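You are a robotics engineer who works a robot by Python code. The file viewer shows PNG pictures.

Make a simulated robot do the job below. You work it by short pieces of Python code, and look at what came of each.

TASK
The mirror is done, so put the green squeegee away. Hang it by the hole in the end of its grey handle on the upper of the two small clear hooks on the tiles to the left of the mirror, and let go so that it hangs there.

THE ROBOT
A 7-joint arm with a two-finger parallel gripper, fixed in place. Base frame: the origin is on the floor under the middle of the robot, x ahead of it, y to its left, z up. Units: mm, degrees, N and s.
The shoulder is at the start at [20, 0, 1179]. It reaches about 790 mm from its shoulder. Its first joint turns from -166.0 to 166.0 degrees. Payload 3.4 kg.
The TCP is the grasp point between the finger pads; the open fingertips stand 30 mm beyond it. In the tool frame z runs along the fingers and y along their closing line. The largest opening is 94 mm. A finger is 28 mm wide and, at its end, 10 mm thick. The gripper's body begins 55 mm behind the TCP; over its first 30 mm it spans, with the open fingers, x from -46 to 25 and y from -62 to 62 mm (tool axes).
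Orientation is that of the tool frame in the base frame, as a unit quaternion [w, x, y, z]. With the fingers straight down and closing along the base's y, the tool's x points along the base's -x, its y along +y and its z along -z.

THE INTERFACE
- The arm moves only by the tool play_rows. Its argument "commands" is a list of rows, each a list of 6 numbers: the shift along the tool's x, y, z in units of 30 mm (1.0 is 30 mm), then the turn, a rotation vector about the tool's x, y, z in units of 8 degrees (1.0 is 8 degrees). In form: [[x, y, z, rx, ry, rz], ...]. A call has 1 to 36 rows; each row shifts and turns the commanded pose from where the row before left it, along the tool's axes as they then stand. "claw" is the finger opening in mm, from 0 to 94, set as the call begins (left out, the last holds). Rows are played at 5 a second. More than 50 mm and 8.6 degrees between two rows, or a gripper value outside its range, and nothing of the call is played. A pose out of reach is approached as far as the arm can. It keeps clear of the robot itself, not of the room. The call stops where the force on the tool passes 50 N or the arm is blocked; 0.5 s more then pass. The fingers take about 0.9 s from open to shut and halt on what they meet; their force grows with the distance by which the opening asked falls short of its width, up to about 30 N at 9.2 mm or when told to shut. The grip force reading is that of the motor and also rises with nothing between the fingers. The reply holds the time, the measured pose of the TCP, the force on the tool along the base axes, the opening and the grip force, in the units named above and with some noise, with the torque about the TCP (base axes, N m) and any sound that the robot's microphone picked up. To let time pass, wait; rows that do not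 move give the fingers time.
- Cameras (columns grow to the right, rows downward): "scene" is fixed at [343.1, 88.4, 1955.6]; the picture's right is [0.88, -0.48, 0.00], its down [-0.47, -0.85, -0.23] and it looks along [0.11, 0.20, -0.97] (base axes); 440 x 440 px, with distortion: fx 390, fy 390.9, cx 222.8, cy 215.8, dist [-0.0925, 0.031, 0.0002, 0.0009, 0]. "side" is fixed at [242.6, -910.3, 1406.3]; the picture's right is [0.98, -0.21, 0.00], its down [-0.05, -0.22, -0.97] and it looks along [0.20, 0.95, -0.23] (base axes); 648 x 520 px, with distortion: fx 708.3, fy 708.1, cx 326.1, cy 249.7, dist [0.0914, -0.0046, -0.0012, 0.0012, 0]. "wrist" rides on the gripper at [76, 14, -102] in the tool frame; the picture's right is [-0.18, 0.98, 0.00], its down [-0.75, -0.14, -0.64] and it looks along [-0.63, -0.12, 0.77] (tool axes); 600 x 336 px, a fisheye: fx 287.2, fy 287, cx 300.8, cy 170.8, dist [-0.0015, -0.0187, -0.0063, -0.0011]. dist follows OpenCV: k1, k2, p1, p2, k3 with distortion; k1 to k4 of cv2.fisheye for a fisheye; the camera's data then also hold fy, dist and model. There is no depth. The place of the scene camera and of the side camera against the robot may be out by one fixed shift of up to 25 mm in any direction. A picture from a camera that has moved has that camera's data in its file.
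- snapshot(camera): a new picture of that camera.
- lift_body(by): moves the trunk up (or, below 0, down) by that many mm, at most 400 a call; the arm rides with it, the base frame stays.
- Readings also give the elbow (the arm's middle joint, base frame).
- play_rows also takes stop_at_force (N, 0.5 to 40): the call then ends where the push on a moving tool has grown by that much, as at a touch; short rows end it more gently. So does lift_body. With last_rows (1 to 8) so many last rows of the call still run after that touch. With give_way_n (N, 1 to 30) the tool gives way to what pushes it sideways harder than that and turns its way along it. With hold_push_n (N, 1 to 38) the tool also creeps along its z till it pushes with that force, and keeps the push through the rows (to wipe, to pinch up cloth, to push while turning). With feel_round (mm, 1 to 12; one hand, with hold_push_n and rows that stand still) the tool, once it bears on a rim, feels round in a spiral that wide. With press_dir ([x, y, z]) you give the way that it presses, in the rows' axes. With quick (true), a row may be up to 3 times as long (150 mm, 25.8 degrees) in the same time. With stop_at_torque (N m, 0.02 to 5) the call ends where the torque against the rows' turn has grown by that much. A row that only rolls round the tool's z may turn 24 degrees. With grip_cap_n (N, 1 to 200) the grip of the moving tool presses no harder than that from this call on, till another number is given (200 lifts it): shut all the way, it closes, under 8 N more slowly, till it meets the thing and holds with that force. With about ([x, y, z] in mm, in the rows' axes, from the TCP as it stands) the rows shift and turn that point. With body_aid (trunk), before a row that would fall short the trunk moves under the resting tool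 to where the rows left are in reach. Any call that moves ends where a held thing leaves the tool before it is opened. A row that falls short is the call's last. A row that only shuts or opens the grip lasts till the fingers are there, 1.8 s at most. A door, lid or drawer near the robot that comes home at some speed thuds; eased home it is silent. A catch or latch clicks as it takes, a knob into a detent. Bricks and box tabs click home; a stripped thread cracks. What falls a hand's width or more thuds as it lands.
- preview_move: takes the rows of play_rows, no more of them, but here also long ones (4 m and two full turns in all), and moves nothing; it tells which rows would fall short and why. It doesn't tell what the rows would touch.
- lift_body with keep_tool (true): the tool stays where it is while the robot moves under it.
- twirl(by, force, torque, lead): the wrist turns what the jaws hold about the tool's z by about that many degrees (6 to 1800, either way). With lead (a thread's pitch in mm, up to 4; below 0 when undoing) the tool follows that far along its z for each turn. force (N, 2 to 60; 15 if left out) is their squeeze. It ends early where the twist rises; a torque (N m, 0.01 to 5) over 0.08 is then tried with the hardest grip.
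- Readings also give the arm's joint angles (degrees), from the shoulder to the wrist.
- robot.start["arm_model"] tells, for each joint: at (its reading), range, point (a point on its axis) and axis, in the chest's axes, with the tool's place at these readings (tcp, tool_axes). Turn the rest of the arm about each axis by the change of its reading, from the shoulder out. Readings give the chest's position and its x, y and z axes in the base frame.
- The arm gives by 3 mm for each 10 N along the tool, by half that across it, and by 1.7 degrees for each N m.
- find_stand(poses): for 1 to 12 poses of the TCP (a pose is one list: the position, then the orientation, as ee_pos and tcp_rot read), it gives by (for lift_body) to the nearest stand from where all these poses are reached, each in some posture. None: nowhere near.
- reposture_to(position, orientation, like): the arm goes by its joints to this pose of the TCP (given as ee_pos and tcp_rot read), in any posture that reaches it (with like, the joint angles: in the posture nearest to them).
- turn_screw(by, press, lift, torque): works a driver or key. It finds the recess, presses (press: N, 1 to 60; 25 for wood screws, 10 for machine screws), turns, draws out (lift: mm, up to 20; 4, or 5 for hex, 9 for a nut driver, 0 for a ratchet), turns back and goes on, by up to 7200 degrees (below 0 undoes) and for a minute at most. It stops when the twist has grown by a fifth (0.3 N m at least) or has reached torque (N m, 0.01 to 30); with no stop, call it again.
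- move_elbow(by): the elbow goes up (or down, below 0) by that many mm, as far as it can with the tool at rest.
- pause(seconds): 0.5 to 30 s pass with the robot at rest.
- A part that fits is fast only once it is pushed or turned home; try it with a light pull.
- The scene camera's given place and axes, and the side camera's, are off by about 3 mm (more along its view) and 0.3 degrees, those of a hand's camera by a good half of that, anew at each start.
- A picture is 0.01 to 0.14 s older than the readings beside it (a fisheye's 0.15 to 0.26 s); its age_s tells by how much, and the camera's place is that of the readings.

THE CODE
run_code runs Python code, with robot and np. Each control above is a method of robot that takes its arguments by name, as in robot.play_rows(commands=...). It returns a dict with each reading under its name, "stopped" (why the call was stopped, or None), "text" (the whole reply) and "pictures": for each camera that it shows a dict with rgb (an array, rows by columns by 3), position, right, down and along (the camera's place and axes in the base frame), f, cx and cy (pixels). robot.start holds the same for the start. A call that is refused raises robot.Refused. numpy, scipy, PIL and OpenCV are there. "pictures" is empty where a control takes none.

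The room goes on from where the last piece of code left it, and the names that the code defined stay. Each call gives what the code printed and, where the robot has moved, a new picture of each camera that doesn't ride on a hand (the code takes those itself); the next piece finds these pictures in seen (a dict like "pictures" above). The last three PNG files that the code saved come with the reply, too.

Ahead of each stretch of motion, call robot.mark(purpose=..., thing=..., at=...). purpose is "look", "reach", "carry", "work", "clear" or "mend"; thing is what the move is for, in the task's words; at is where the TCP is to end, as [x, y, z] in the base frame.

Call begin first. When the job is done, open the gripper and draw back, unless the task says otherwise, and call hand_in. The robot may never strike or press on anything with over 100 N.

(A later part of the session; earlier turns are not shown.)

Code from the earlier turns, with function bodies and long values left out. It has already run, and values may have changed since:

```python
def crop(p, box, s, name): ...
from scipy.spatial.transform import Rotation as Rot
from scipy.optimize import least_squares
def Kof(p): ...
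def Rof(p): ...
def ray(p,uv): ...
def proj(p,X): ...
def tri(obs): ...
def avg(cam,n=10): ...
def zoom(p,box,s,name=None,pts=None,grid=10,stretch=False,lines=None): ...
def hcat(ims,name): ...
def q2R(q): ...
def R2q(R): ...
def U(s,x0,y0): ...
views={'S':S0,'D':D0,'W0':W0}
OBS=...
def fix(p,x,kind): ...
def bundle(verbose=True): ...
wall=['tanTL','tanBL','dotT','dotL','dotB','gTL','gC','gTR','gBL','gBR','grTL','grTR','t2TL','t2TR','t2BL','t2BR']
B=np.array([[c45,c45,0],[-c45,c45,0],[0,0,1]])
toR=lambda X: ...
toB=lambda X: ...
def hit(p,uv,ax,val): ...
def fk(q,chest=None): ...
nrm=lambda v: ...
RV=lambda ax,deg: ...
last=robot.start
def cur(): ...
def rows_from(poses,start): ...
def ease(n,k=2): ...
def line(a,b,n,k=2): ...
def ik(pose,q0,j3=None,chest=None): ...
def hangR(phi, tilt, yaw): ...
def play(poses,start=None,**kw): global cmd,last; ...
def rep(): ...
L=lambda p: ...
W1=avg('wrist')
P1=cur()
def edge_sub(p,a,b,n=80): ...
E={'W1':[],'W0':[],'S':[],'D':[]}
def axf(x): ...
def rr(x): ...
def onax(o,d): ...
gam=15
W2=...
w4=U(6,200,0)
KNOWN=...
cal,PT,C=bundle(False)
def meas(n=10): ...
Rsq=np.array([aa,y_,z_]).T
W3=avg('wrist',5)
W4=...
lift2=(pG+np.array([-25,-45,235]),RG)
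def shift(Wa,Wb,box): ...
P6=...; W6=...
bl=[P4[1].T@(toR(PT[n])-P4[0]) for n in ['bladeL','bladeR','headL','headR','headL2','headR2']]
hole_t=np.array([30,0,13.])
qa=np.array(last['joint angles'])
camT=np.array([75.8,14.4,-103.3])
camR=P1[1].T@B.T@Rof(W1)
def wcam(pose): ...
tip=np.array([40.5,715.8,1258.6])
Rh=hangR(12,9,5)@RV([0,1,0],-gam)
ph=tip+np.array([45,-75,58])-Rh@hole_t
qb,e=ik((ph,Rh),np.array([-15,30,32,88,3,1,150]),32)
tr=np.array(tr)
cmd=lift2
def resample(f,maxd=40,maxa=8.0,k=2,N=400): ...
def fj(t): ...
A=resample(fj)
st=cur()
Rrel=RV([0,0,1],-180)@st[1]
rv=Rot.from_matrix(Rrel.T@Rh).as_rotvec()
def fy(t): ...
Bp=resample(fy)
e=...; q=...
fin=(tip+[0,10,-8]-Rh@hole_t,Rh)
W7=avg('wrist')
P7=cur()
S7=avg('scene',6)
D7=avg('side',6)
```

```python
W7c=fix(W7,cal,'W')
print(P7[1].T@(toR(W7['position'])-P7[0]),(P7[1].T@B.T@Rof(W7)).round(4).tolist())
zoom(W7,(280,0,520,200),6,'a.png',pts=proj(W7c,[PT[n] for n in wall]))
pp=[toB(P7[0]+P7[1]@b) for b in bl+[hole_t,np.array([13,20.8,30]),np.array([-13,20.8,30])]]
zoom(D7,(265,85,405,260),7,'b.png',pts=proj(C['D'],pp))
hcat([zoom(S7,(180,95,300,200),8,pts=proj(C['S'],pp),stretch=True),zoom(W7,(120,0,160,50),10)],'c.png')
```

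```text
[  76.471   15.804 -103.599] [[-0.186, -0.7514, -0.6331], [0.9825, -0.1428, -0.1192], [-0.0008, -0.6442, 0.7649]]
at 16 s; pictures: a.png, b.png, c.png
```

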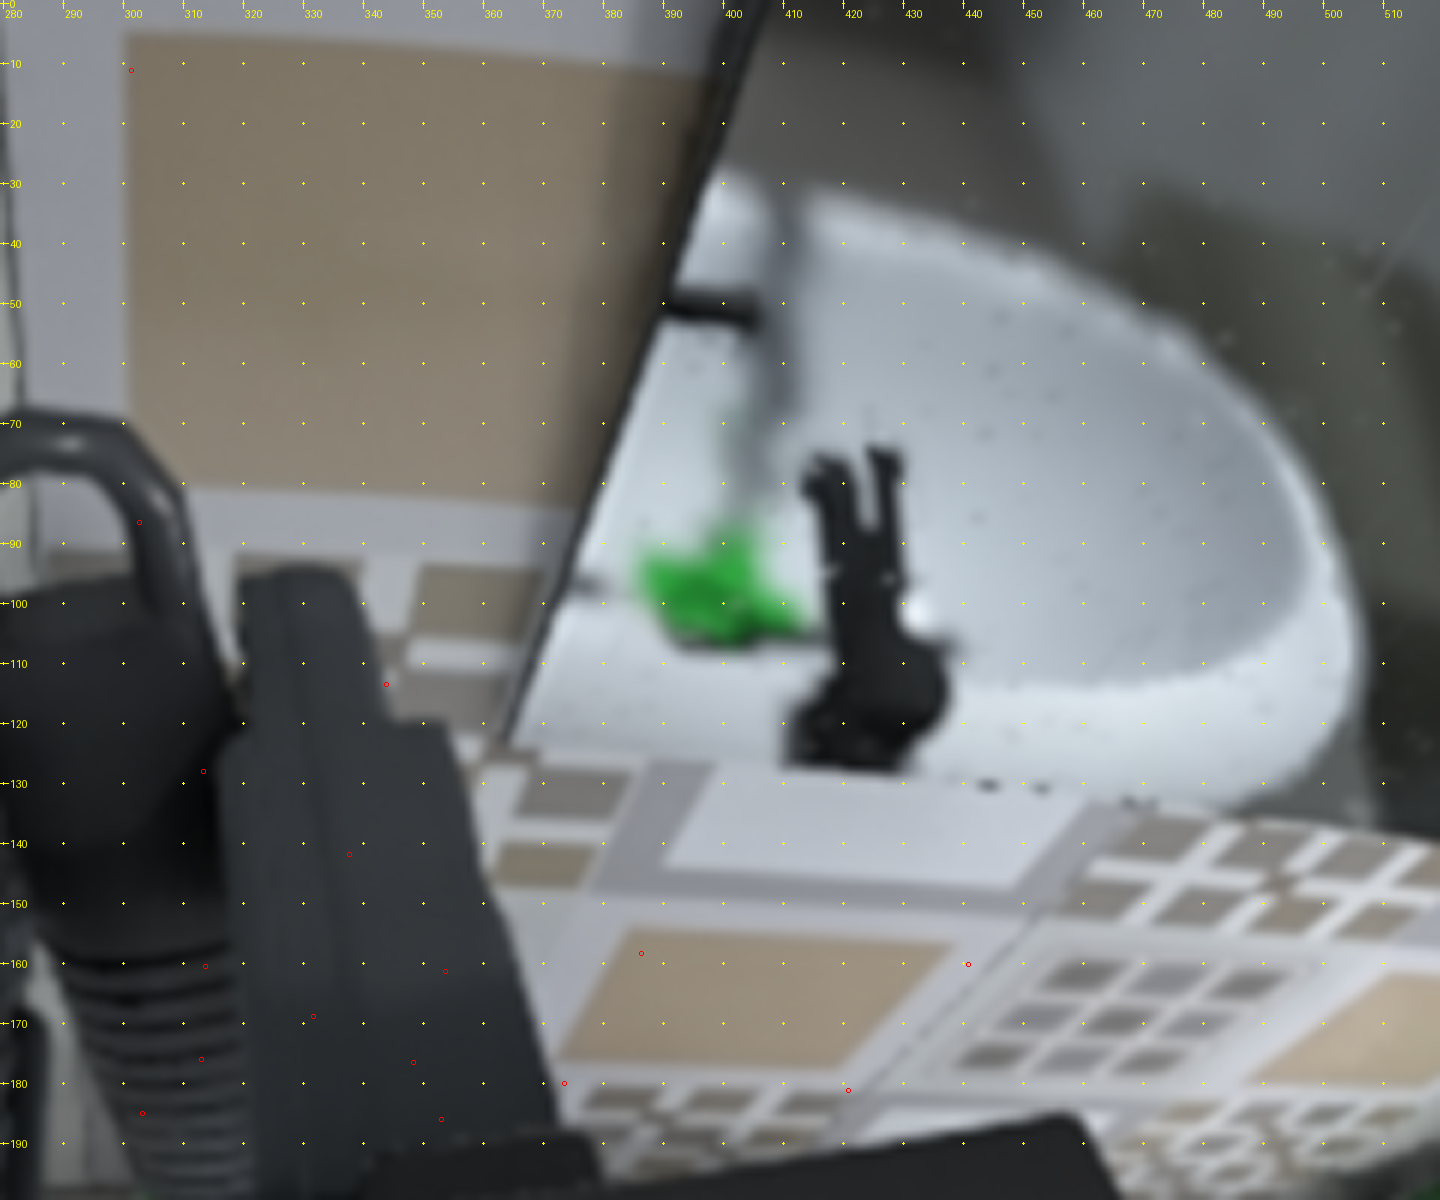

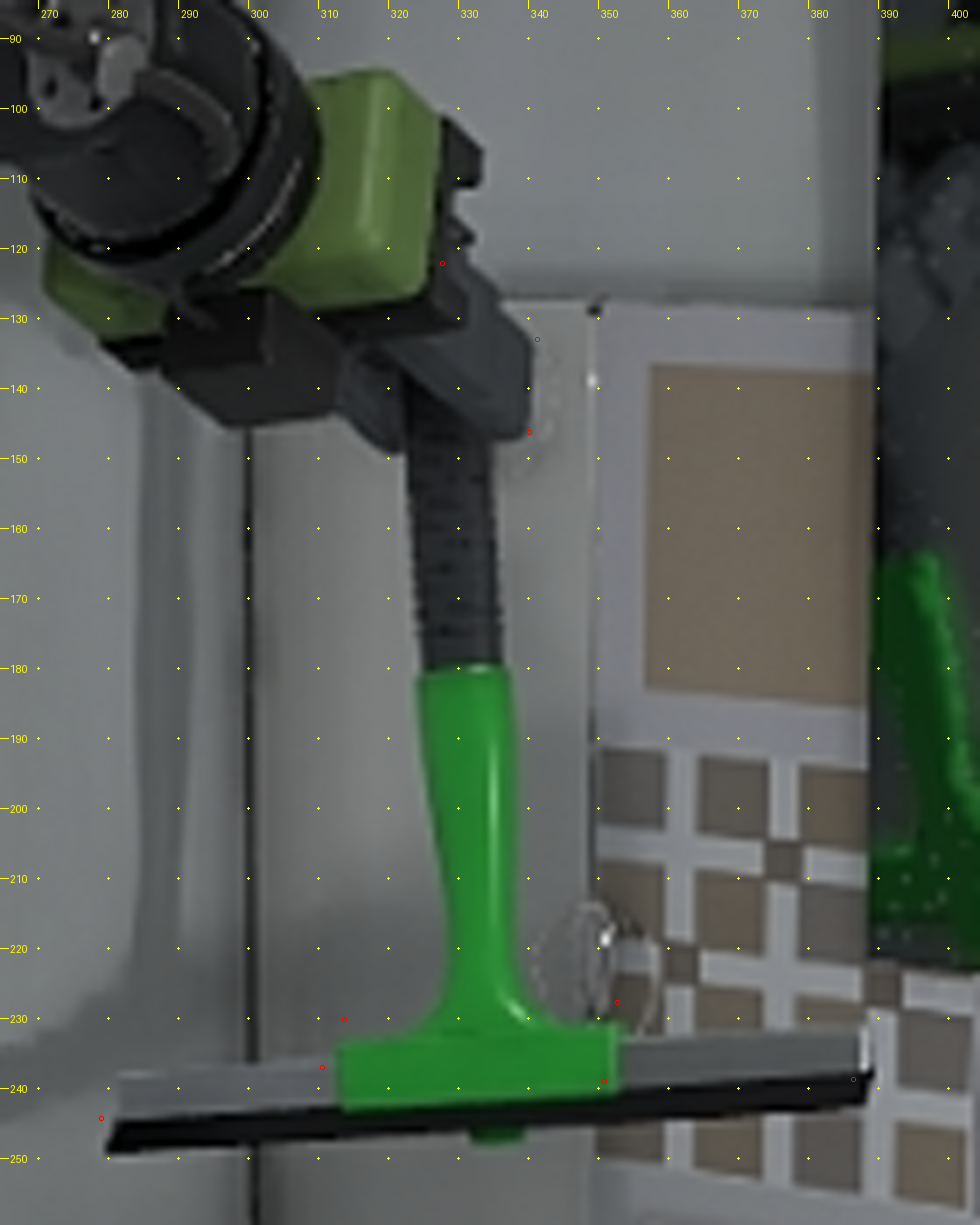

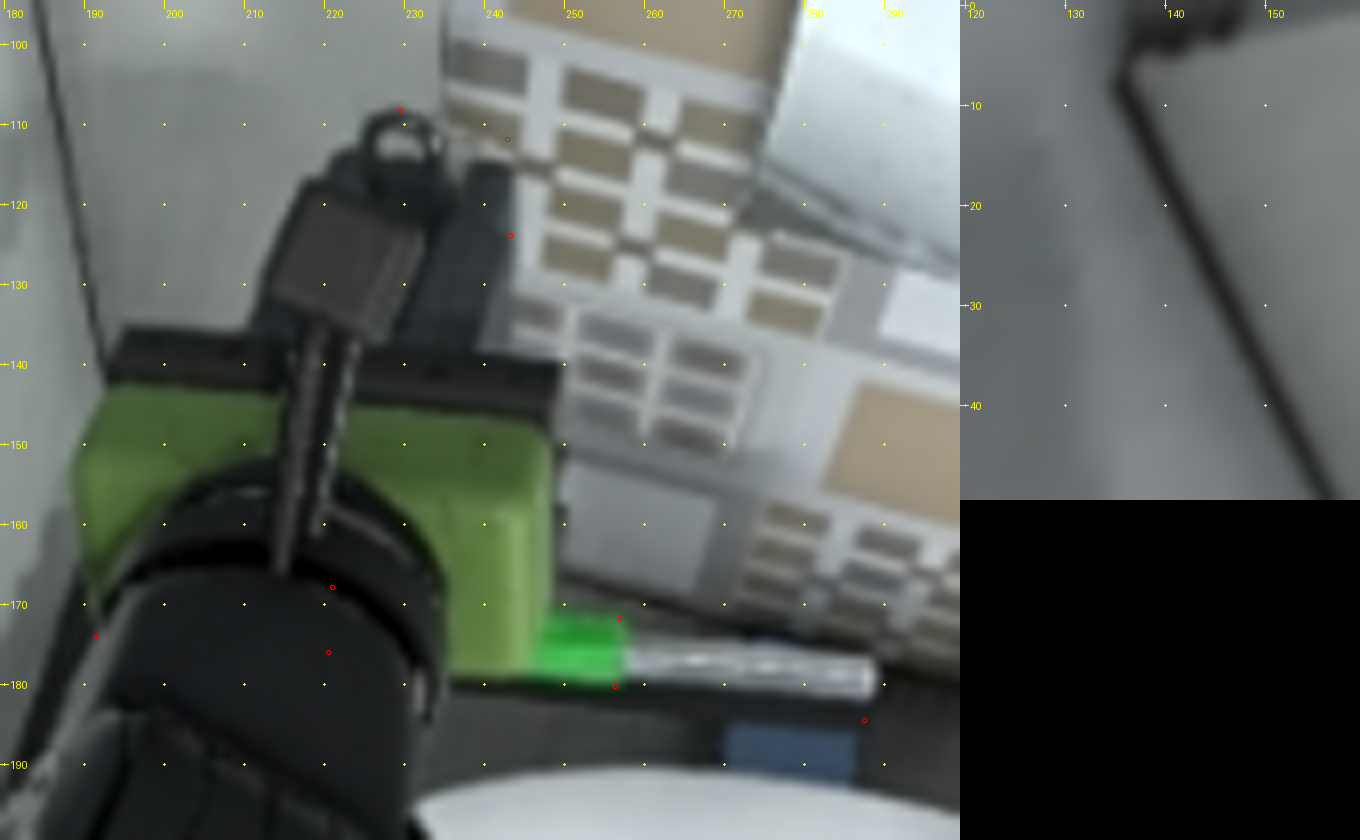

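```python
views['W7']=W7
w7=U(6,280,0);w7b=U(7,170,0);s7=U(8,180,95);d7=U(7,265,85)
OBS['tanTL']['W7']=w7(124,33)
OBS['t2TL']['W7']=w7(627,927);OBS['t2TR']['W7']=w7(959,944);OBS['t2BL']['W7']=w7(552,1062);OBS['t2BR']['W7']=w7(838,1070)
OBS['tileTL']['W7']=(135.8,7.2)
OBS['tip']={'S':(215.6,85),'D':(327.3,148.9),'W7':w7b(442,374)}
OBS['knee']={'D':(329.2,152.9),'W7':w7b(464,400)}
OBS['heel']={'D':(334.2,151.6),'W7':w7b(497,265)}
OBS['stemtop']={'S':(219.5,72.5),'D':(334.2,144.8),'W7':w7b(481,191)}
KNOWN+=[('S',toB(P7[0]+P7[1]@np.array([13,20.8,30])),s7(510,162)),('D',toB(P7[0]+P7[1]@np.array([13,20.8,30])),d7(534,344)),('D',toB(P7[0]+P7[1]@np.array([-13,20.8,30])),d7(529,437))]
cal,PT,C=bundle()
for v,X,uv in KNOWN:print(v,(proj(C[v],X)-uv).round(1))
for n in ['tip','knee','heel','stemtop','tanTL','tanBL','t2BR','tileTL','cornerB','counterFL']:print(n,toR(PT[n]).round(1))
```

```text
39.25995281935801 [ -1.71   9.7  -13.93   1.52   1.37   0.92  -0.13  -0.08   0.09  -1.61  -0.92  -1.53  -0.13   0.04   0.19  -1.58  -0.09  -0.86  -0.15   0.18  -0.06  -1.18
  -0.22  -0.38   0.08  -0.07   0.06  -0.    -0.94  -0.02   0.04  -0.08  -0.03   1.24   0.2    0.14  -0.07   0.19   0.05  -0.14   0.96   0.17  -0.1    0.05
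  -0.12] [2.5 2.6 2.5]
tanTL [ 594.1  467.3 1283.3] [0.9 1.1 0.9] {'S': [0.1, 0.0], 'D': [-0.1, 0.1], 'W0': [0.1, 0.1], 'W7': [-0.0, -0.0]}
tanBL [ 593.7  466.9 1191.8] [0.9 1.3 1. ] {'S': [0.1, 0.0], 'D': [0.0, 0.0], 'W0': [0.1, -0.0]}
dotT [ 626.   434.4 1146.1] [0.9 1.3 1.1] {'S': [-0.0, 0.2], 'D': [0.1, 0.1], 'W0': [0.3, 0.1]}
dotL [ 602.4  458.5 1112.3] [0.9 1.3 1.1] {'S': [-0.1, 0.0], 'D': [-0.1, 0.1], 'W0': [-0.0, 0.2]}
dotB [ 625.1  434.3 1080.4] [0.9 1.3 1.2] {'S': [-0.1, 0.0], 'D': [-0.1, 0.2], 'W0': [0.0, 0.4]}
gTL [ 603.6  455.9 1019.8] [1.  1.4 1.3] {'S': [-0.0, 0.1], 'D': [-0.0, 0.1], 'W0': [0.1, 0.2]}
gC [625.3 435.1 988.4] [1.  1.4 1.3] {'S': [0.2, -0.0], 'D': [-0.1, 0.0], 'W0': [0.1, -0.1]}
gTR [ 647.1  412.9 1019.4] [1.  1.3 1.2] {'S': [0.0, 0.0], 'D': [0.0, -0.0], 'W0': [0.0, -0.0]}
gBL [603.2 455.  959. ] [1.  1.4 1.3] {'S': [-0.0, 0.1], 'D': [-0.0, 0.1], 'W0': [0.1, 0.1]}
gBR [646.8 412.3 958.3] [1.  1.4 1.3] {'S': [-0.0, 0.0], 'D': [0.1, -0.1], 'W0': [-0.0, -0.2]}
grTL [591.5 467.6 910.7] [1.  1.6 1.5] {'S': [0.0, -0.2], 'D': [0.0, -0.1], 'W0': [-0.2, -0.2]}
grTR [657.8 401.5 911.4] [1.  1.4 1.3] {'S': [-0.1, -0.0], 'D': [0.0, -0.0], 'W0': [-0.0, -0.0]}
t2TL [ 680.7  379.7 1033.9] [0.9 1.  1.1] {'S': [-0.1, -0.2], 'D': [-0.2, 0.1], 'W7': [0.2, -0.0]}
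t2TR [ 746.   313.3 1034. ] [0.9 0.9 1. ] {'S': [0.1, 0.2], 'D': [-0.0, -0.0], 'W7': [-0.1, -0.1]}
t2BL [681.2 379.4 941.9] [0.9 1.  1.2] {'S': [-0.3, -0.0], 'D': [-0.0, 0.0], 'W7': [0.2, -0.1]}
t2BR [746.  313.5 942.5] [0.9 1.  1.1] {'S': [-0.2, 0.0], 'D': [0.1, -0.0], 'W7': [0.0, 0.0]}
tileTL [ 498.   564.6 1299.2] [0.8 1.7 1. ] {'S': [0.1, -0.0], 'D': [0.3, 0.1], 'W7': [-0.1, 0.0]}
cornerB [494.3 562.9 802.3] [1.9 3.3 5.3] {'S': [0.2, 0.1], 'W0': [0.2, -0.2]}
counterFR [ 705.2 -281.9  794.5] [2.  2.1 3.4] {'S': [-0.1, -0.5], 'W0': [-0.6, -0.1], 'W1': [-0.0, 0.0]}
seam [459.4 -35.9 798.8] [0.5 0.6 0.8] {'S': [-0.3, 0.5], 'W0': [-0.2, 0.1], 'D': [0.5, -0.1], 'W1': [-0.1, -0.3], 'W2': [0.5, 0.3]}
counterFL [176.7 247.1 798.8] [0.8 1.2 1.2] {'S': [0.3, -0.0], 'D': [-0.3, -0.1], 'W1': [-0.2, 0.1]}
lever [ 621.9  166.8 1010.5] [0.9 1.2 0.9] {'W0': [0.0, 0.1], 'D': [-0.1, 0.0]}
bladeL [498.1 192.4 822.9] [1.8 1.3 5.5] {'S': [0.2, 0.1], 'W0': [0.2, -0.1]}
bladeR [666.6  50.3 824.6] [2.5 1.  5.1] {'S': [0.0, 0.0], 'W0': [0.0, -0.0]}
headL [535.7 130.  833.1] [0.9 1.  3.2] {'S': [0.2, 0.0], 'W0': [0.0, -0.0], 'W1': [0.0, -0.0]}
headR [597.7  77.6 832.7] [1.8 0.9 4.5] {'S': [-0.1, -0.0], 'W0': [-0.9, -0.3], 'W1': [0.1, 0.3]}
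headL2 [549.4 145.8 825. ] [1.  1.1 3.3] {'S': [-0.0, -0.0], 'W0': [0.3, 0.2], 'W1': [-0.0, -0.2]}
headR2 [609.9  92.  832.6] [1.9 1.  4.5] {'S': [0.1, 0.4], 'W0': [0.1, -0.4], 'W1': [-0.0, 0.2]}
hBL [483.4  -3.7 972.2] [0.4 0.8 4.9] {'W1': [-0.0, 0.0], 'W2': [0.0, -0.0]}
hTop [473.9  -6.4 982.9] [0.3 0.8 3.9] {'W1': [-0.4, 0.0], 'W2': [0.3, -0.0]}
rTop [471.2  -9.7 984.8] [0.3 0.8 3.6] {'W1': [0.1, -0.0], 'W2': [-0.1, 0.0]}
rTop2 [467.2  -4.5 980.2] [0.4 0.7 3.8] {'W1': [0.4, 0.0], 'W2': [-0.2, -0.0]}
rL [478.  -12.6 981.7] [0.3 0.9 3.9] {'W1': [-0.2, 0.0], 'W2': [0.1, -0.0]}
tip [ 537.1  482.8 1259.4] [0.8 1.3 1.1] {'S': [-0.0, -0.4], 'D': [0.0, -0.2], 'W7': [0.1, 0.2]}
knee [ 540.7  486.3 1250.5] [0.8 1.4 1.1] {'D': [-0.5, 0.1], 'W7': [0.1, -0.1]}
heel [ 556.7  502.2 1251.7] [0.9 1.6 1.2] {'D': [0.6, -0.2], 'W7': [-0.2, 0.1]}
stemtop [ 555.6  499.8 1265.7] [0.8 1.4 1.1] {'S': [0.1, -0.2], 'D': [0.3, -0.2], 'W7': [-0.1, 0.2]}
D [-0.  0.]
D [0.1 0. ]
D [-0.2  0.3]
D [-0.  -0.1]
D [-0.3 -0.1]
D [-0.2  0.1]
W1 [ 0.8 -0.5]
W1 [-0.3 -0.3]
W0 [-0.6 -0.3]
D [0.4 0.2]
D [-0.1  0.1]
D [-0.3  0. ]
S [-0.2 -0.3]
D [-0.1 -0.2]
D [-0.4 -0.3]
tip [  38.5  721.2 1259.4]
knee [  38.5  726.2 1250.5]
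heel [  38.6  748.8 1251.7]
stemtop [  39.5  746.3 1265.7]
tanTL [  89.7  750.5 1283.3]
tanBL [  89.6  750.  1191.8]
t2BR [305.8 749.2 942.5]
tileTL [ -47.1  751.4 1299.2]
cornerB [-48.5 747.6 802.3]
counterFL [-49.7 299.7 798.8]
at 16 s; pictures: none, as the robot has not moved
```

```python
from scipy.ndimage import map_coordinates
rays={v:[(toR(C[v]['position']),nrm(toR(ray(C[v],a)[1]+ray(C[v],b)[1])),0) for a,b in E[v]] for v in E}
s=least_squares(rr,[337,330,.07,-.9],loss='soft_l1',f_scale=.5);pa,aa=axf(s.x)
o,d=ray(C['W2'],w4(526,265));s_end=onax(toR(o),toR(d))[0];hend=pa+aa*s_end;print('end',hend,aa)
TC=wcam((np.zeros(3),B.T))  # wrist camera in tool axes
def ringV(sh):
    Rr,r,h,x2,y2=sh
    return np.array([[-6,-Rr,0],[0,-Rr,0],[x2,-y2,0],[h,0,0],[x2,y2,0],[0,Rr,0],[-6,Rr,0]]),r
def sil(cam,c,R,sh):
    V,r=ringV(sh);V=c+V@R.T;out=[];nn=[]
    for i,(a,b) in enumerate(zip(V,V[1:])):
        for sg in(1,-1):
            for t in ([.6,.75] if i==0 else [.25,.4] if i==5 else [.35,.5,.65]):
                m=a+(b-a)*t;n=sg*nrm(np.cross(b-a,m-cam['position']));out.append(m+n*r);nn.append(m+n*(r+.5))
    a=proj(cam,out);n=proj(cam,nn)-a;return a,n/np.linalg.norm(n,axis=1)[:,None]
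def snap(W,a,n,rng=3):
    g=W['rgbf'].mean(2);t=np.linspace(-rng,rng,61);o=[];w=[]
    for p,d in zip(a,n):
        xy=p+np.outer(t,d);v=np.gradient(map_coordinates(g,[xy[:,1],xy[:,0]],order=1));v=np.convolve(v,np.hanning(19),'same');i=np.argmax(v);o.append(xy[i]);w.append(v[i])
    return np.array(o)
def fitring(W,cam,c,R,sh,mode,rngs=(4,3,2.5,2)):
    c=np.array(c,float);sh=np.array(sh,float)
    for rng in rngs:
        a,n=sil(cam,c,R,sh);e=snap(W,a,n,rng)
        un=(lambda x:(c+R[:,:2]@x[:2],sh+x[2:])) if mode=='shape' else (lambda x:(c+x,sh))
        s=least_squares(lambda x:((sil(cam,un(x)[0],R,un(x)[1])[0]-e)*n).sum(1),np.zeros(7 if mode=='shape' else 3),loss='soft_l1',f_scale=.25)
        c,sh=un(s.x)
    return c,sh,np.median(np.abs(s.fun))
sh0=[7.5,2.1,7.5,5.3,5.3];shs=[]
for W,cam in [(W1,C['W1']),(W2,C['W2']),(W3,fix(W3,cal,'W'))]:
    c,sh,e=fitring(W,cam,toB(hend-9.6*aa),B@Rsq,sh0,'shape',(3,3,2.5,2,2));print(toR(c),sh,e);shs.append(sh)
shp=np.mean(shs[1:],0)
for nm,W,g,c0 in [('W4',W4,15,[31,0,12]),('W6',W6,15,[31,0,12]),('W7',W7,18,[30,0,10])]:
    c,_,e=fitring(W,TC,c0,RV([0,1,0],g),shp,'pos');print(nm,c,e)
ring_t=c
X,e=tri([(C['S'],s7(872,722)),(C['D'],d7(865,1103))]);print('blade right tip',P7[1].T@(toR(X)-P7[0]),e)
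X,e=tri([(C['S'],s7(876,655)),(C['D'],d7(868,1027))]);print('channel right top',P7[1].T@(toR(X)-P7[0]),e)
X,e=tri([(C['S'],(246.3,262)),(C['D'],(309,291))]);print('before: channel top',P6[1].T@(toR(X)-P6[0]),e)
pp=sil(TC,ring_t,RV([0,1,0],18),shp)[0]
ps=sil(C['S'],toB(P7[0]+P7[1]@ring_t),B@P7[1]@RV([0,1,0],18),shp)[0]
ln=[proj(C['D'],[toB(P7[0]+P7[1]@(ring_t+RV([0,1,0],g)@np.array([-s,0,0]))) for s in (0,170)]) for g in (15,20)]
hcat([zoom(W7,(255,55,325,115),10,pts=pp),zoom(S7,(218,102,244,126),22,pts=ps),zoom(D7,(310,115,350,240),8,lines=ln)],'a.png')
```

```text
end [340.573 325.591 981.974] [ 0.063 -0.707  0.704]
[339.93  332.269 975.325] [7.247 2.313 6.119 3.688 4.992] 0.14999624357970343
[339.922 332.65  974.943] [7.471 2.264 7.205 4.927 5.45 ] 0.09229957719119741
[339.573 333.384 974.175] [7.332 2.217 8.602 6.245 5.796] 0.09107809019484946
W4 [30.256 -0.944 13.19 ] 0.13392140999854413
W6 [30.298 -0.874 12.65 ] 0.18357380120091132
W7 [29.07  -0.987 10.927] 0.1927842105090132
blade right tip [-188.486  111.926   69.031] [0.5, 0.5]
channel right top [-167.175  110.595   72.806] [1.2, 1.2]
before: channel top [-168.281  111.461   63.6  ] [0.3, 0.3]
at 16 s; pictures: a.png
```

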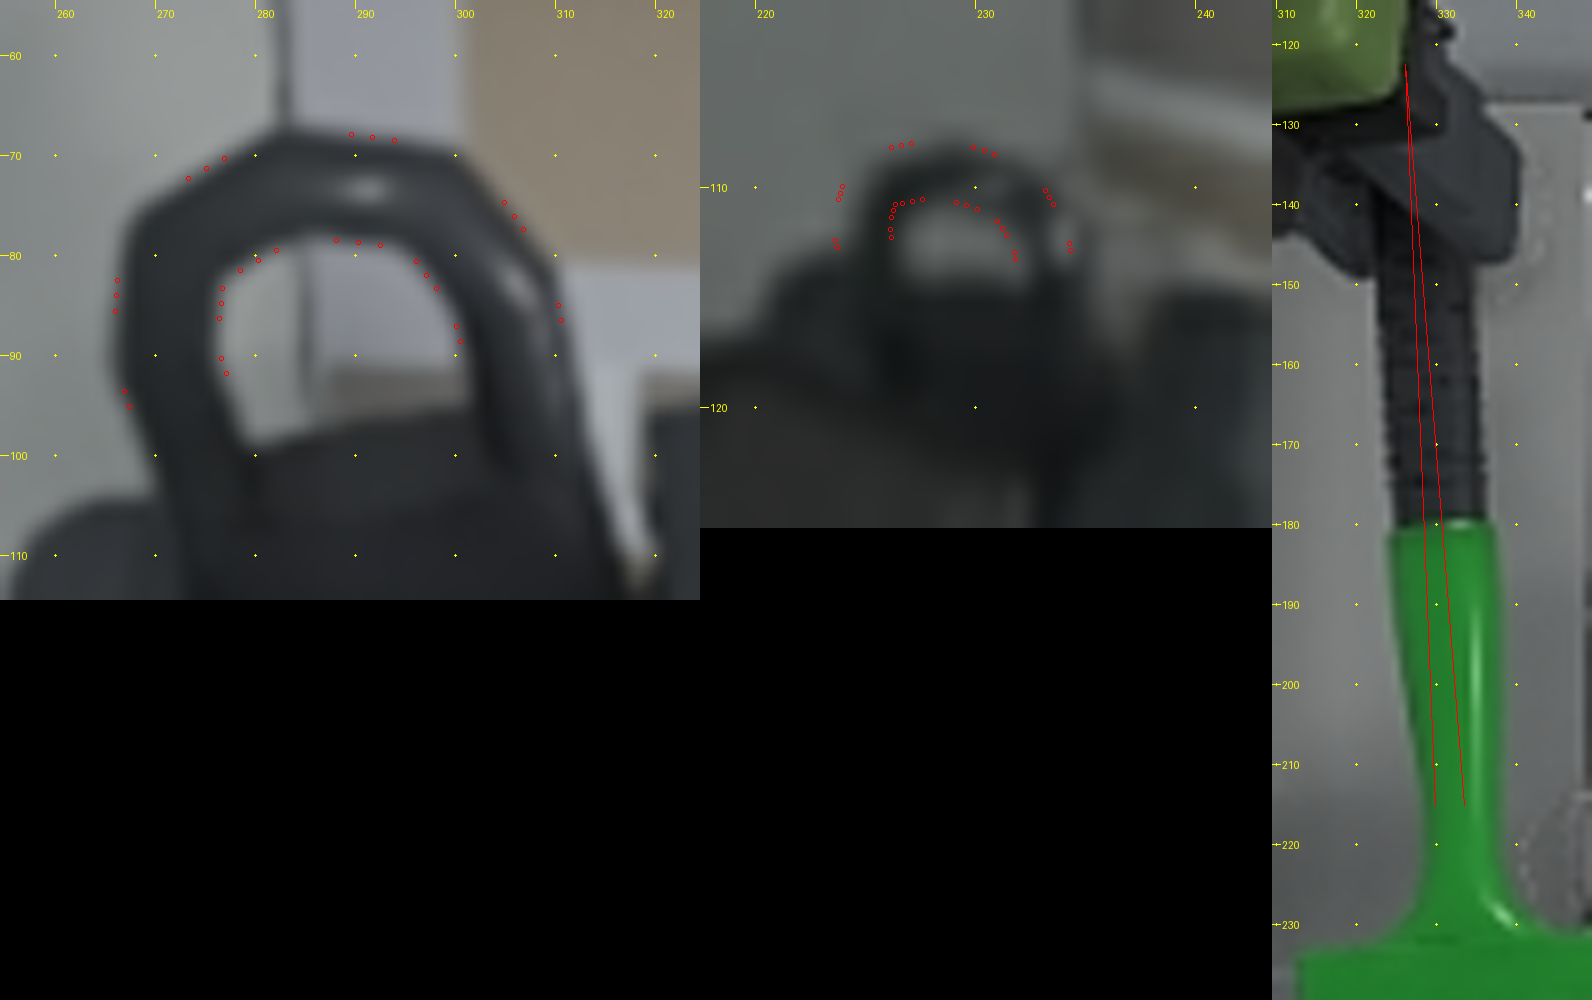

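```python
gam=19;Rts=RV([0,1,0],gam);ring_t=np.array([29.2,-0.9,10.5])
def loc(uv):
    o,d=ray(TC,uv);return Rts.T@(o-ring_t),Rts.T@d
(o,d1),(o,d2)=loc((290,96.5)),loc((292,106))
s=least_squares(lambda x:[(o+d1*(x[1]-o[2])/d1[2])[0]-x[0],(o+d2*(-x[1]-o[2])/d2[2])[0]-x[0]],[-9,4]);xb,hb=s.x;print('end face',s.x)
tip=np.array([38.5,721.2,1259.4]);knee=np.array([38.5,726,1250.6]);heel=np.array([38.5,747,1251.7])
wire=np.r_[np.linspace(tip,knee,20),np.linspace(knee,heel,40)]
def clear(c,phi):
    a=np.array([0,np.sin(np.radians(phi)),np.cos(np.radians(phi))]);n=np.array([0,a[2],-a[1]])
    x=(wire-c)@a;z=(wire-c)@n
    return (np.hypot(x-7.6,z)-2.24-1.4).min(),(np.hypot(np.maximum(x-xb,0),np.maximum(abs(z)-hb,0))-1.4).min()
for phi in (8,15,25):
    out=[]
    for w in range(712,737,2):
        zc=np.interp(w,[718,727],[1260,1251]);zs=np.arange(zc-4,zc+5,.25);m=[min(clear(np.array([38.5,w,z]),phi)) for z in zs];i=np.argmax(m);out.append((w,round(float(zs[i]),1),round(float(m[i]),1)))
    print(phi,out)
def ringpose(c,phi,tilt,yaw):
    R=hangR(phi,tilt,yaw)@Rts.T;return np.array(c,float)-R@ring_t,R
keyp={'chanL':[-167,-110,73],'rubL':[-188,-109,69],'chanR':[-167,111,73],'tab':[-178,0,95],'fingL':[13,-21,30],'fingR':[13,21,30],'bodyL':[25,-62,-85],'bodyL2':[25,-62,-55],'j6':[0,0,-205]}
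def show(ps): print({k:(ps[0]+ps[1]@np.array(v)).round(0).tolist() for k,v in keyp.items()})
near=ringpose(tip+[0,-20,7],15,9,4);show(near);show(ringpose([38.5,731,1248],15,9,4));show(ringpose([39,731,1248],2,7.4,0))
q,e=ik(near,np.array(last['joint angles']));print(q,toR(fk(q)[2][3:6]))
poses=line(cmd,near,6,1);print(robot.preview_move(commands=rows_from(poses,cmd))['text'])
```

```text
end face [-9.111  3.154]
8 [(712, 1261.2, 8.7), (714, 1260.8, 7.2), (716, 1260.2, 5.7), (718, 1259.5, 4.3), (720, 1258.5, 3.0), (722, 1257.2, 2.0), (724, 1256.2, 2.2), (726, 1255.2, 3.1), (728, 1253.8, 4.2), (730, 1252.5, 5.3), (732, 1252.5, 5.4), (734, 1252.5, 5.3), (736, 1252.8, 5.3)]
15 [(712, 1262.8, 9.1), (714, 1262.0, 7.6), (716, 1261.5, 6.2), (718, 1260.5, 4.9), (720, 1259.5, 3.6), (722, 1257.8, 2.7), (724, 1256.2, 2.7), (726, 1254.8, 3.6), (728, 1253.2, 4.6), (730, 1252.2, 5.0), (732, 1252.2, 4.9), (734, 1252.2, 4.8), (736, 1252.5, 4.9)]
25 [(712, 1264.5, 9.7), (714, 1263.8, 8.3), (716, 1263.0, 6.9), (718, 1262.0, 5.6), (720, 1260.5, 4.6), (722, 1258.8, 3.7), (724, 1256.2, 3.4), (726, 1254.2, 4.2), (728, 1252.8, 4.9), (730, 1252.2, 4.5), (732, 1252.0, 4.2), (734, 1252.0, 4.1), (736, 1252.2, 4.0)]
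{'chanL': [-33.0, 634.0, 1055.0], 'rubL': [-28.0, 620.0, 1040.0], 'chanR': [185.0, 659.0, 1088.0], 'tab': [77.0, 659.0, 1050.0], 'fingL': [22.0, 706.0, 1239.0], 'fingR': [63.0, 711.0, 1246.0], 'bodyL': [-20.0, 613.0, 1307.0], 'bodyL2': [-20.0, 638.0, 1290.0], 'j6': [46.0, 506.0, 1362.0]}
{'chanL': [-33.0, 664.0, 1036.0], 'rubL': [-28.0, 650.0, 1022.0], 'chanR': [185.0, 688.0, 1070.0], 'tab': [77.0, 689.0, 1032.0], 'fingL': [22.0, 736.0, 1221.0], 'fingR': [63.0, 741.0, 1227.0], 'bodyL': [-20.0, 643.0, 1288.0], 'bodyL2': [-20.0, 668.0, 1272.0], 'j6': [46.0, 536.0, 1344.0]}
{'chanL': [-43.0, 719.0, 1030.0], 'rubL': [-39.0, 707.0, 1012.0], 'chanR': [176.0, 720.0, 1059.0], 'tab': [69.0, 736.0, 1026.0], 'fingL': [22.0, 743.0, 1223.0], 'fingR': [64.0, 744.0, 1229.0], 'bodyL': [-25.0, 640.0, 1270.0], 'bodyL2': [-24.0, 668.0, 1260.0], 'j6': [34.0, 519.0, 1298.0]}
[-23.969  46.515  45.12   62.579  27.504  14.197 141.36 ] [[  80.789  256.011 1384.209]
 [  38.639  439.625 1388.154]
 [  46.327  506.229 1362.393]]
every row is in reach
at 16 s; pictures: scene, side
```

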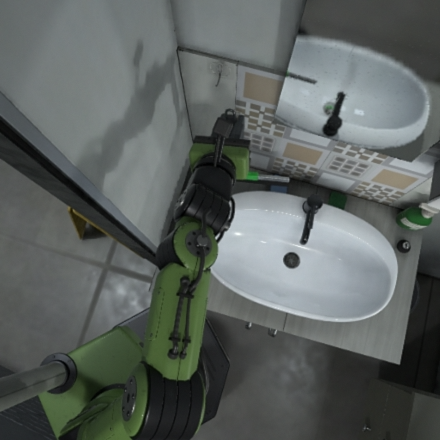

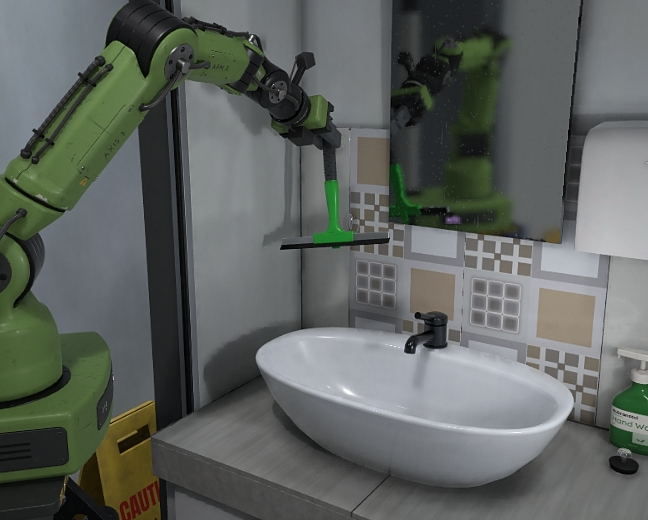

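```python
def tcp_from_cam(cam):
    R=B.T@Rof(cam)@Rof(TC).T;return toR(cam['position'])-R@TC['position'],R
est=tcp_from_cam(C['W7']);print(est[0],P7[0],np.degrees(Rot.from_matrix(P7[1].T@est[1]).as_rotvec()))
robot.mark(purpose='carry',thing='green squeegee onto the upper hook',at=L(ringpose([39,730,1249],3,7.4,0)[0]))
st=(est[0],cmd[1])
play(line(st,near,6,1),start=st)
W8=avg('wrist');P8=cur();S8=avg('scene',6);D8=avg('side',6)
print(fitring(W8,TC,ring_t,Rts,shp,'pos'))
W8c=fix(W8,cal,'W');print(tcp_from_cam(W8c)[0])
zoom(W8,(100,0,520,240),4,'a.png',grid=20,pts=proj(W8c,[PT[n] for n in wall]))
zoom(W8,(240,0,340,120),9,'b.png',pts=proj(W8c,toB([tip,knee,heel])))
zoom(D8,(255,75,405,280),6,'c.png',pts=proj(C['D'],[toB(P8[0]+P8[1]@np.array(v)) for v in keyp.values()]))
```

```text
[  95.385  617.679 1295.186] [  94.54   618.789 1295.   ] [ 0.175 -0.202  0.053]
t 18.1 stopped None | room pos [  42.7  677.3 1247.3] err [-2.2  0.6 -1.2] rot err [0.15 0.18 0.13]
 F [ 0.1 -0.4 -0.8] T [0.04 0.01 0.  ] gap 21.6 grip 29.8 q [-23.3, 46.4, 46.8, 63.3, 28.3, 13.4, 141.0] elbow [  84.  256. 1386.] chest [2.3, 1.3, 1179.5]
{"joints allow a turn about the tool's z of": [100.0, -360.0]}
(array([29.092, -1.012, 11.031]), array([7.402, 2.241, 7.904, 5.586, 5.623]), np.float64(0.16183200188177566))
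[  43.826  679.224 1247.92 ]
at 18 s; pictures: scene, side, a.png, b.png, c.png
```

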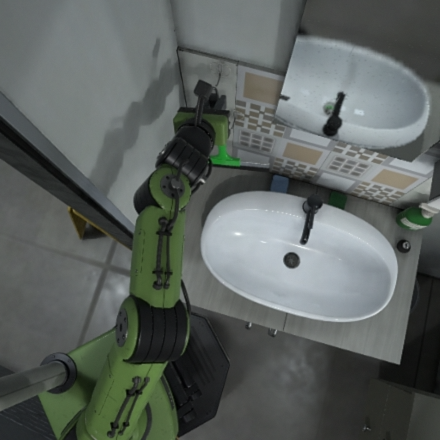

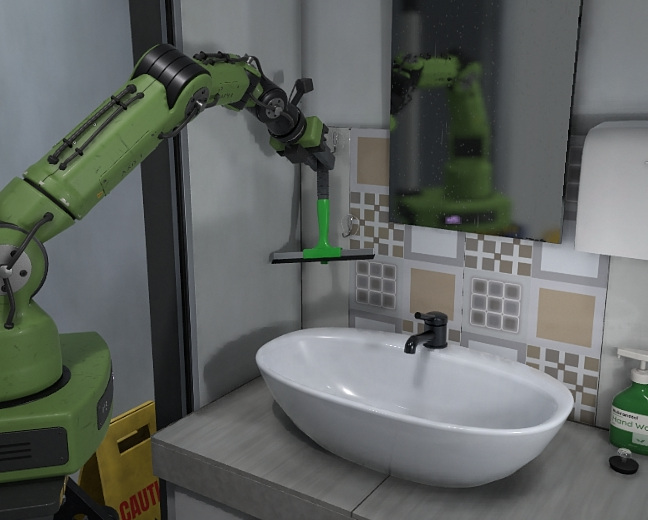

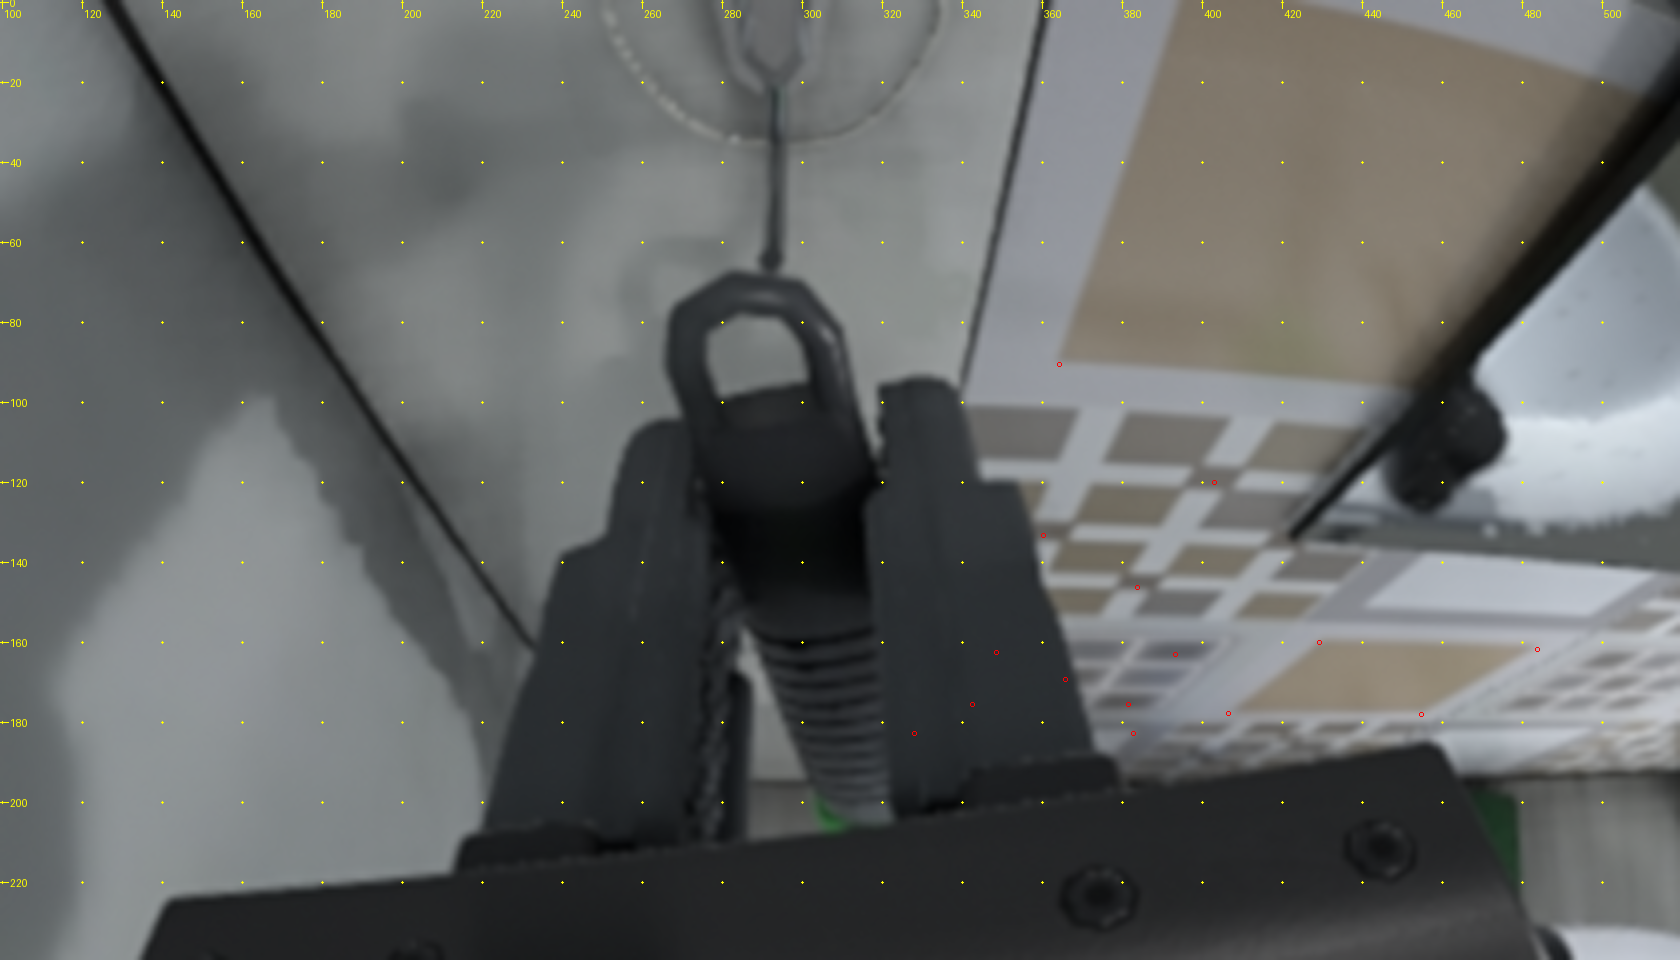

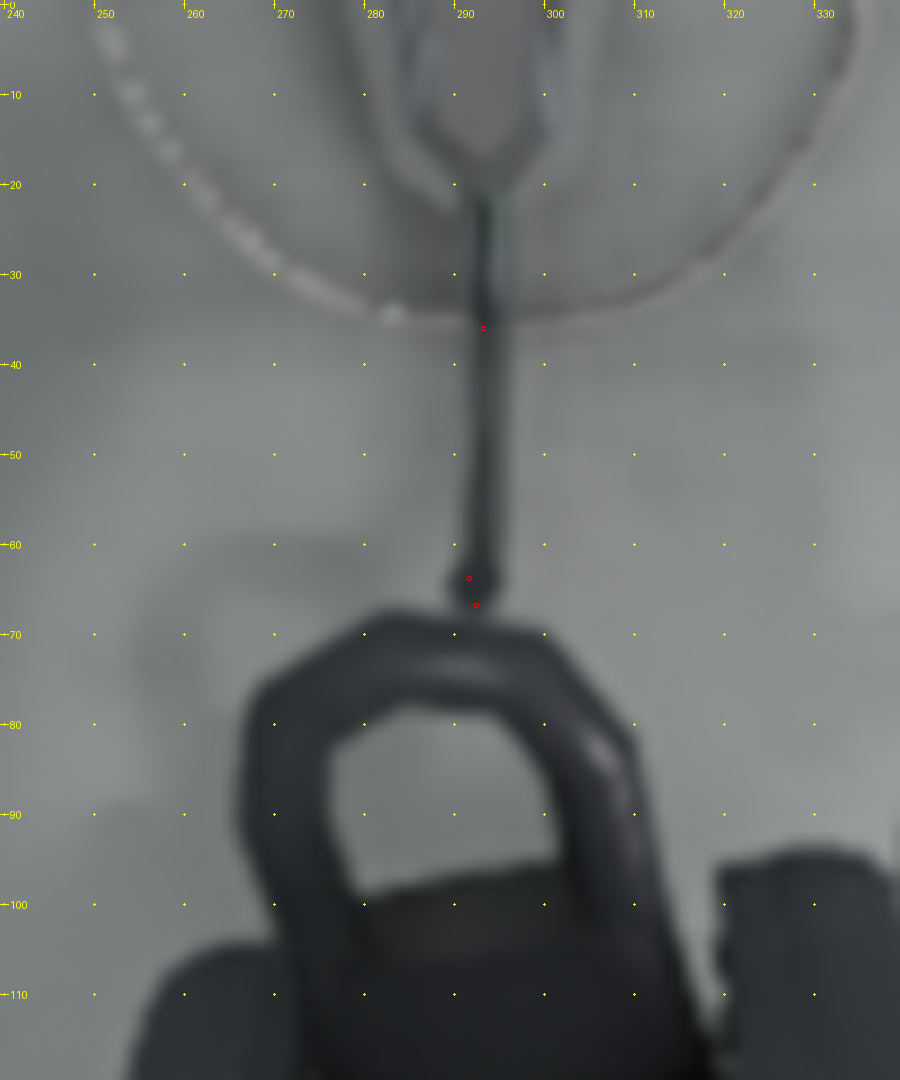

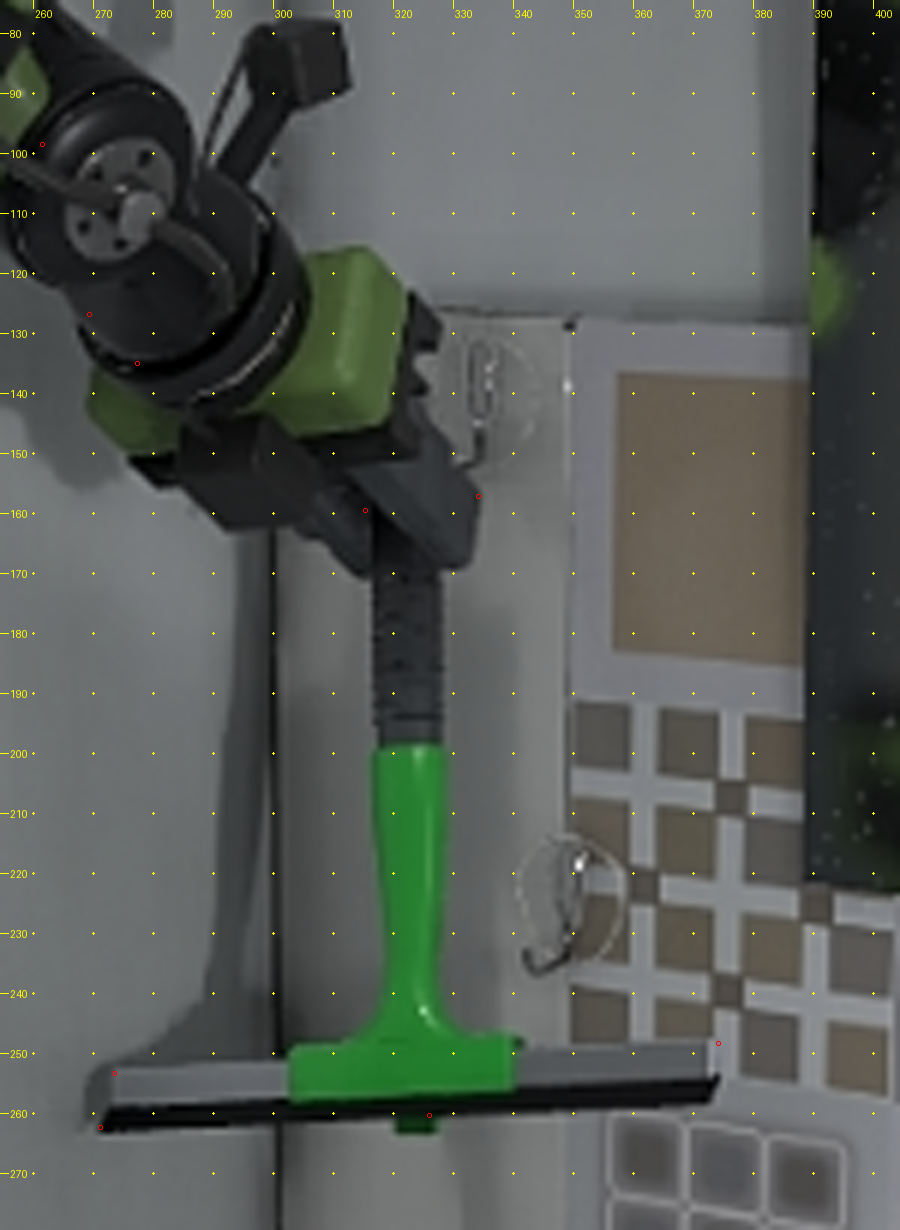

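```python
def est_from(W,uv,X):
    cam=fix(W,cal,'W');p,R=tcp_from_cam(cam);o,d=ray(cam,uv);o,d=toR(o),toR(d);dl=(X-o)-d*((X-o)@d);return (p+dl,R),dl
est,dl=est_from(W8,(292.2,64.2),tip);print('ring now',est[0]+est[1]@ring_t,dl)
c_now=est[0]+est[1]@ring_t
st=ringpose(c_now,15,9,4);tg=ringpose([38.5,716.5,1261.4],15,9,4)
play(line(st,tg,4,1),start=st,stop_at_force=3)
W9=avg('wrist');P9=cur();W9c=fix(W9,cal,'W');e9=tcp_from_cam(W9c);print('ring',e9[0]+e9[1]@ring_t,P9[0]+P9[1]@ring_t)
print('tip expected at',proj(wcam(tg),toB(tip)))
zoom(W9,(245,20,335,120),10,'a.png',pts=proj(W9c,toB([tip,knee,heel])))
```

```text
ring now [  37.186  703.886 1266.021] [-0.24   0.166  0.138]
t 19.6 stopped None | room pos [  45.3  690.  1242.4] err [ 0.4 -2.  -1.1] rot err [0.2  0.17 0.04]
 F [-0.6 -0.4  0. ] T [0.   0.01 0.01] gap 21.6 grip 29.7 q [-25.0, 48.6, 45.5, 58.9, 28.1, 14.9, 139.5] elbow [  80.  265. 1375.] chest [2.3, 1.4, 1179.5]
{"joints allow a turn about the tool's z of": [100.0, -360.0]}
ring [  39.248  715.428 1261.21 ] [  38.834  714.47  1260.384]
tip expected at [288.242  80.201]
at 20 s; pictures: scene, side, a.png
```

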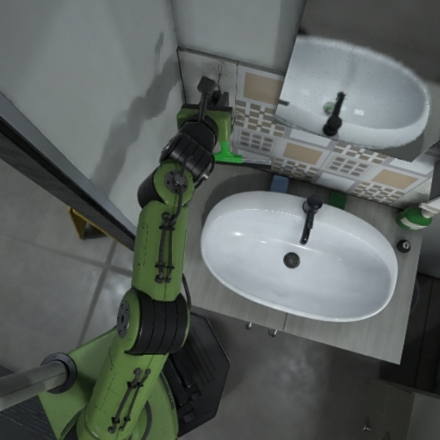

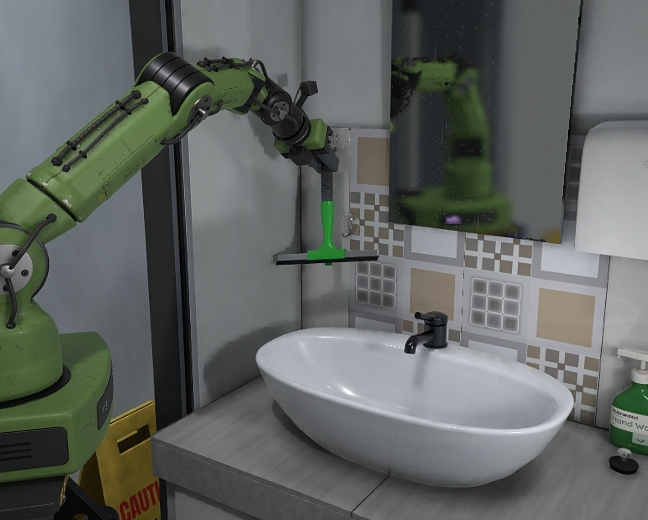

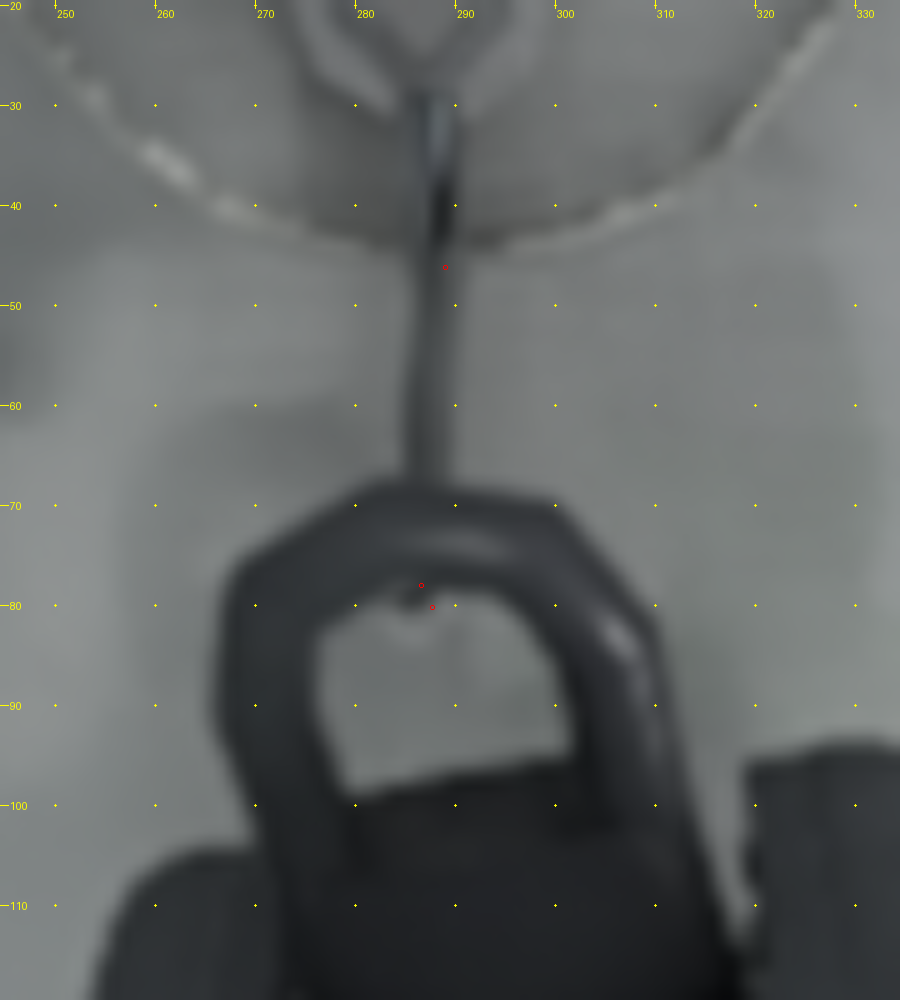

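```python
est,dl=est_from(W9,(285.7,77.5),tip);c_now=est[0]+est[1]@ring_t;print(c_now)
st=ringpose(c_now,15,9,4)
path=[ringpose([38.5,w,z],15,9,4) for w,z in [(720,1259.8),(723,1257.2),(726,1254.8),(730,1252)]]
play(path,start=st,stop_at_force=2.5)
W10=avg('wrist');P10=cur();Wc=fix(W10,cal,'W');e=tcp_from_cam(Wc);print('ring',e[0]+e[1]@ring_t,P10[0]+P10[1]@ring_t)
print('tip expected at',proj(wcam(path[-1]),toB(tip)))
hcat([zoom(W10,(245,35,335,135),9,pts=proj(Wc,toB([tip,knee,heel]))),zoom(W10,(265,65,315,120),16,stretch=True)],'a.png')
D10=avg('side',6);S10=avg('scene',6)
hcat([zoom(D10,(265,105,405,280),6),zoom(S10,(190,50,290,180),8,stretch=True)],'b.png')
```

```text
[  39.679  715.244 1261.05 ]
t 20.9 stopped None | room pos [  42.7  704.8 1234.4] err [-2.2 -0.6  0.3] rot err [0.2  0.17 0.04]
 F [ 0.3 -0.3 -0.8] T [0.01 0.02 0.01] gap 21.6 grip 30.2 q [-27.8, 51.9, 43.6, 52.9, 28.0, 16.5, 137.8] elbow [  74.  279. 1358.] chest [2.4, 1.6, 1179.5]
{"joints allow a turn about the tool's z of": [110.0, -360.0]}
ring [  37.73   730.507 1250.983] [  36.289  729.32  1252.384]
tip expected at [286.519  95.025]
at 21 s; pictures: scene, side, a.png, b.png
```

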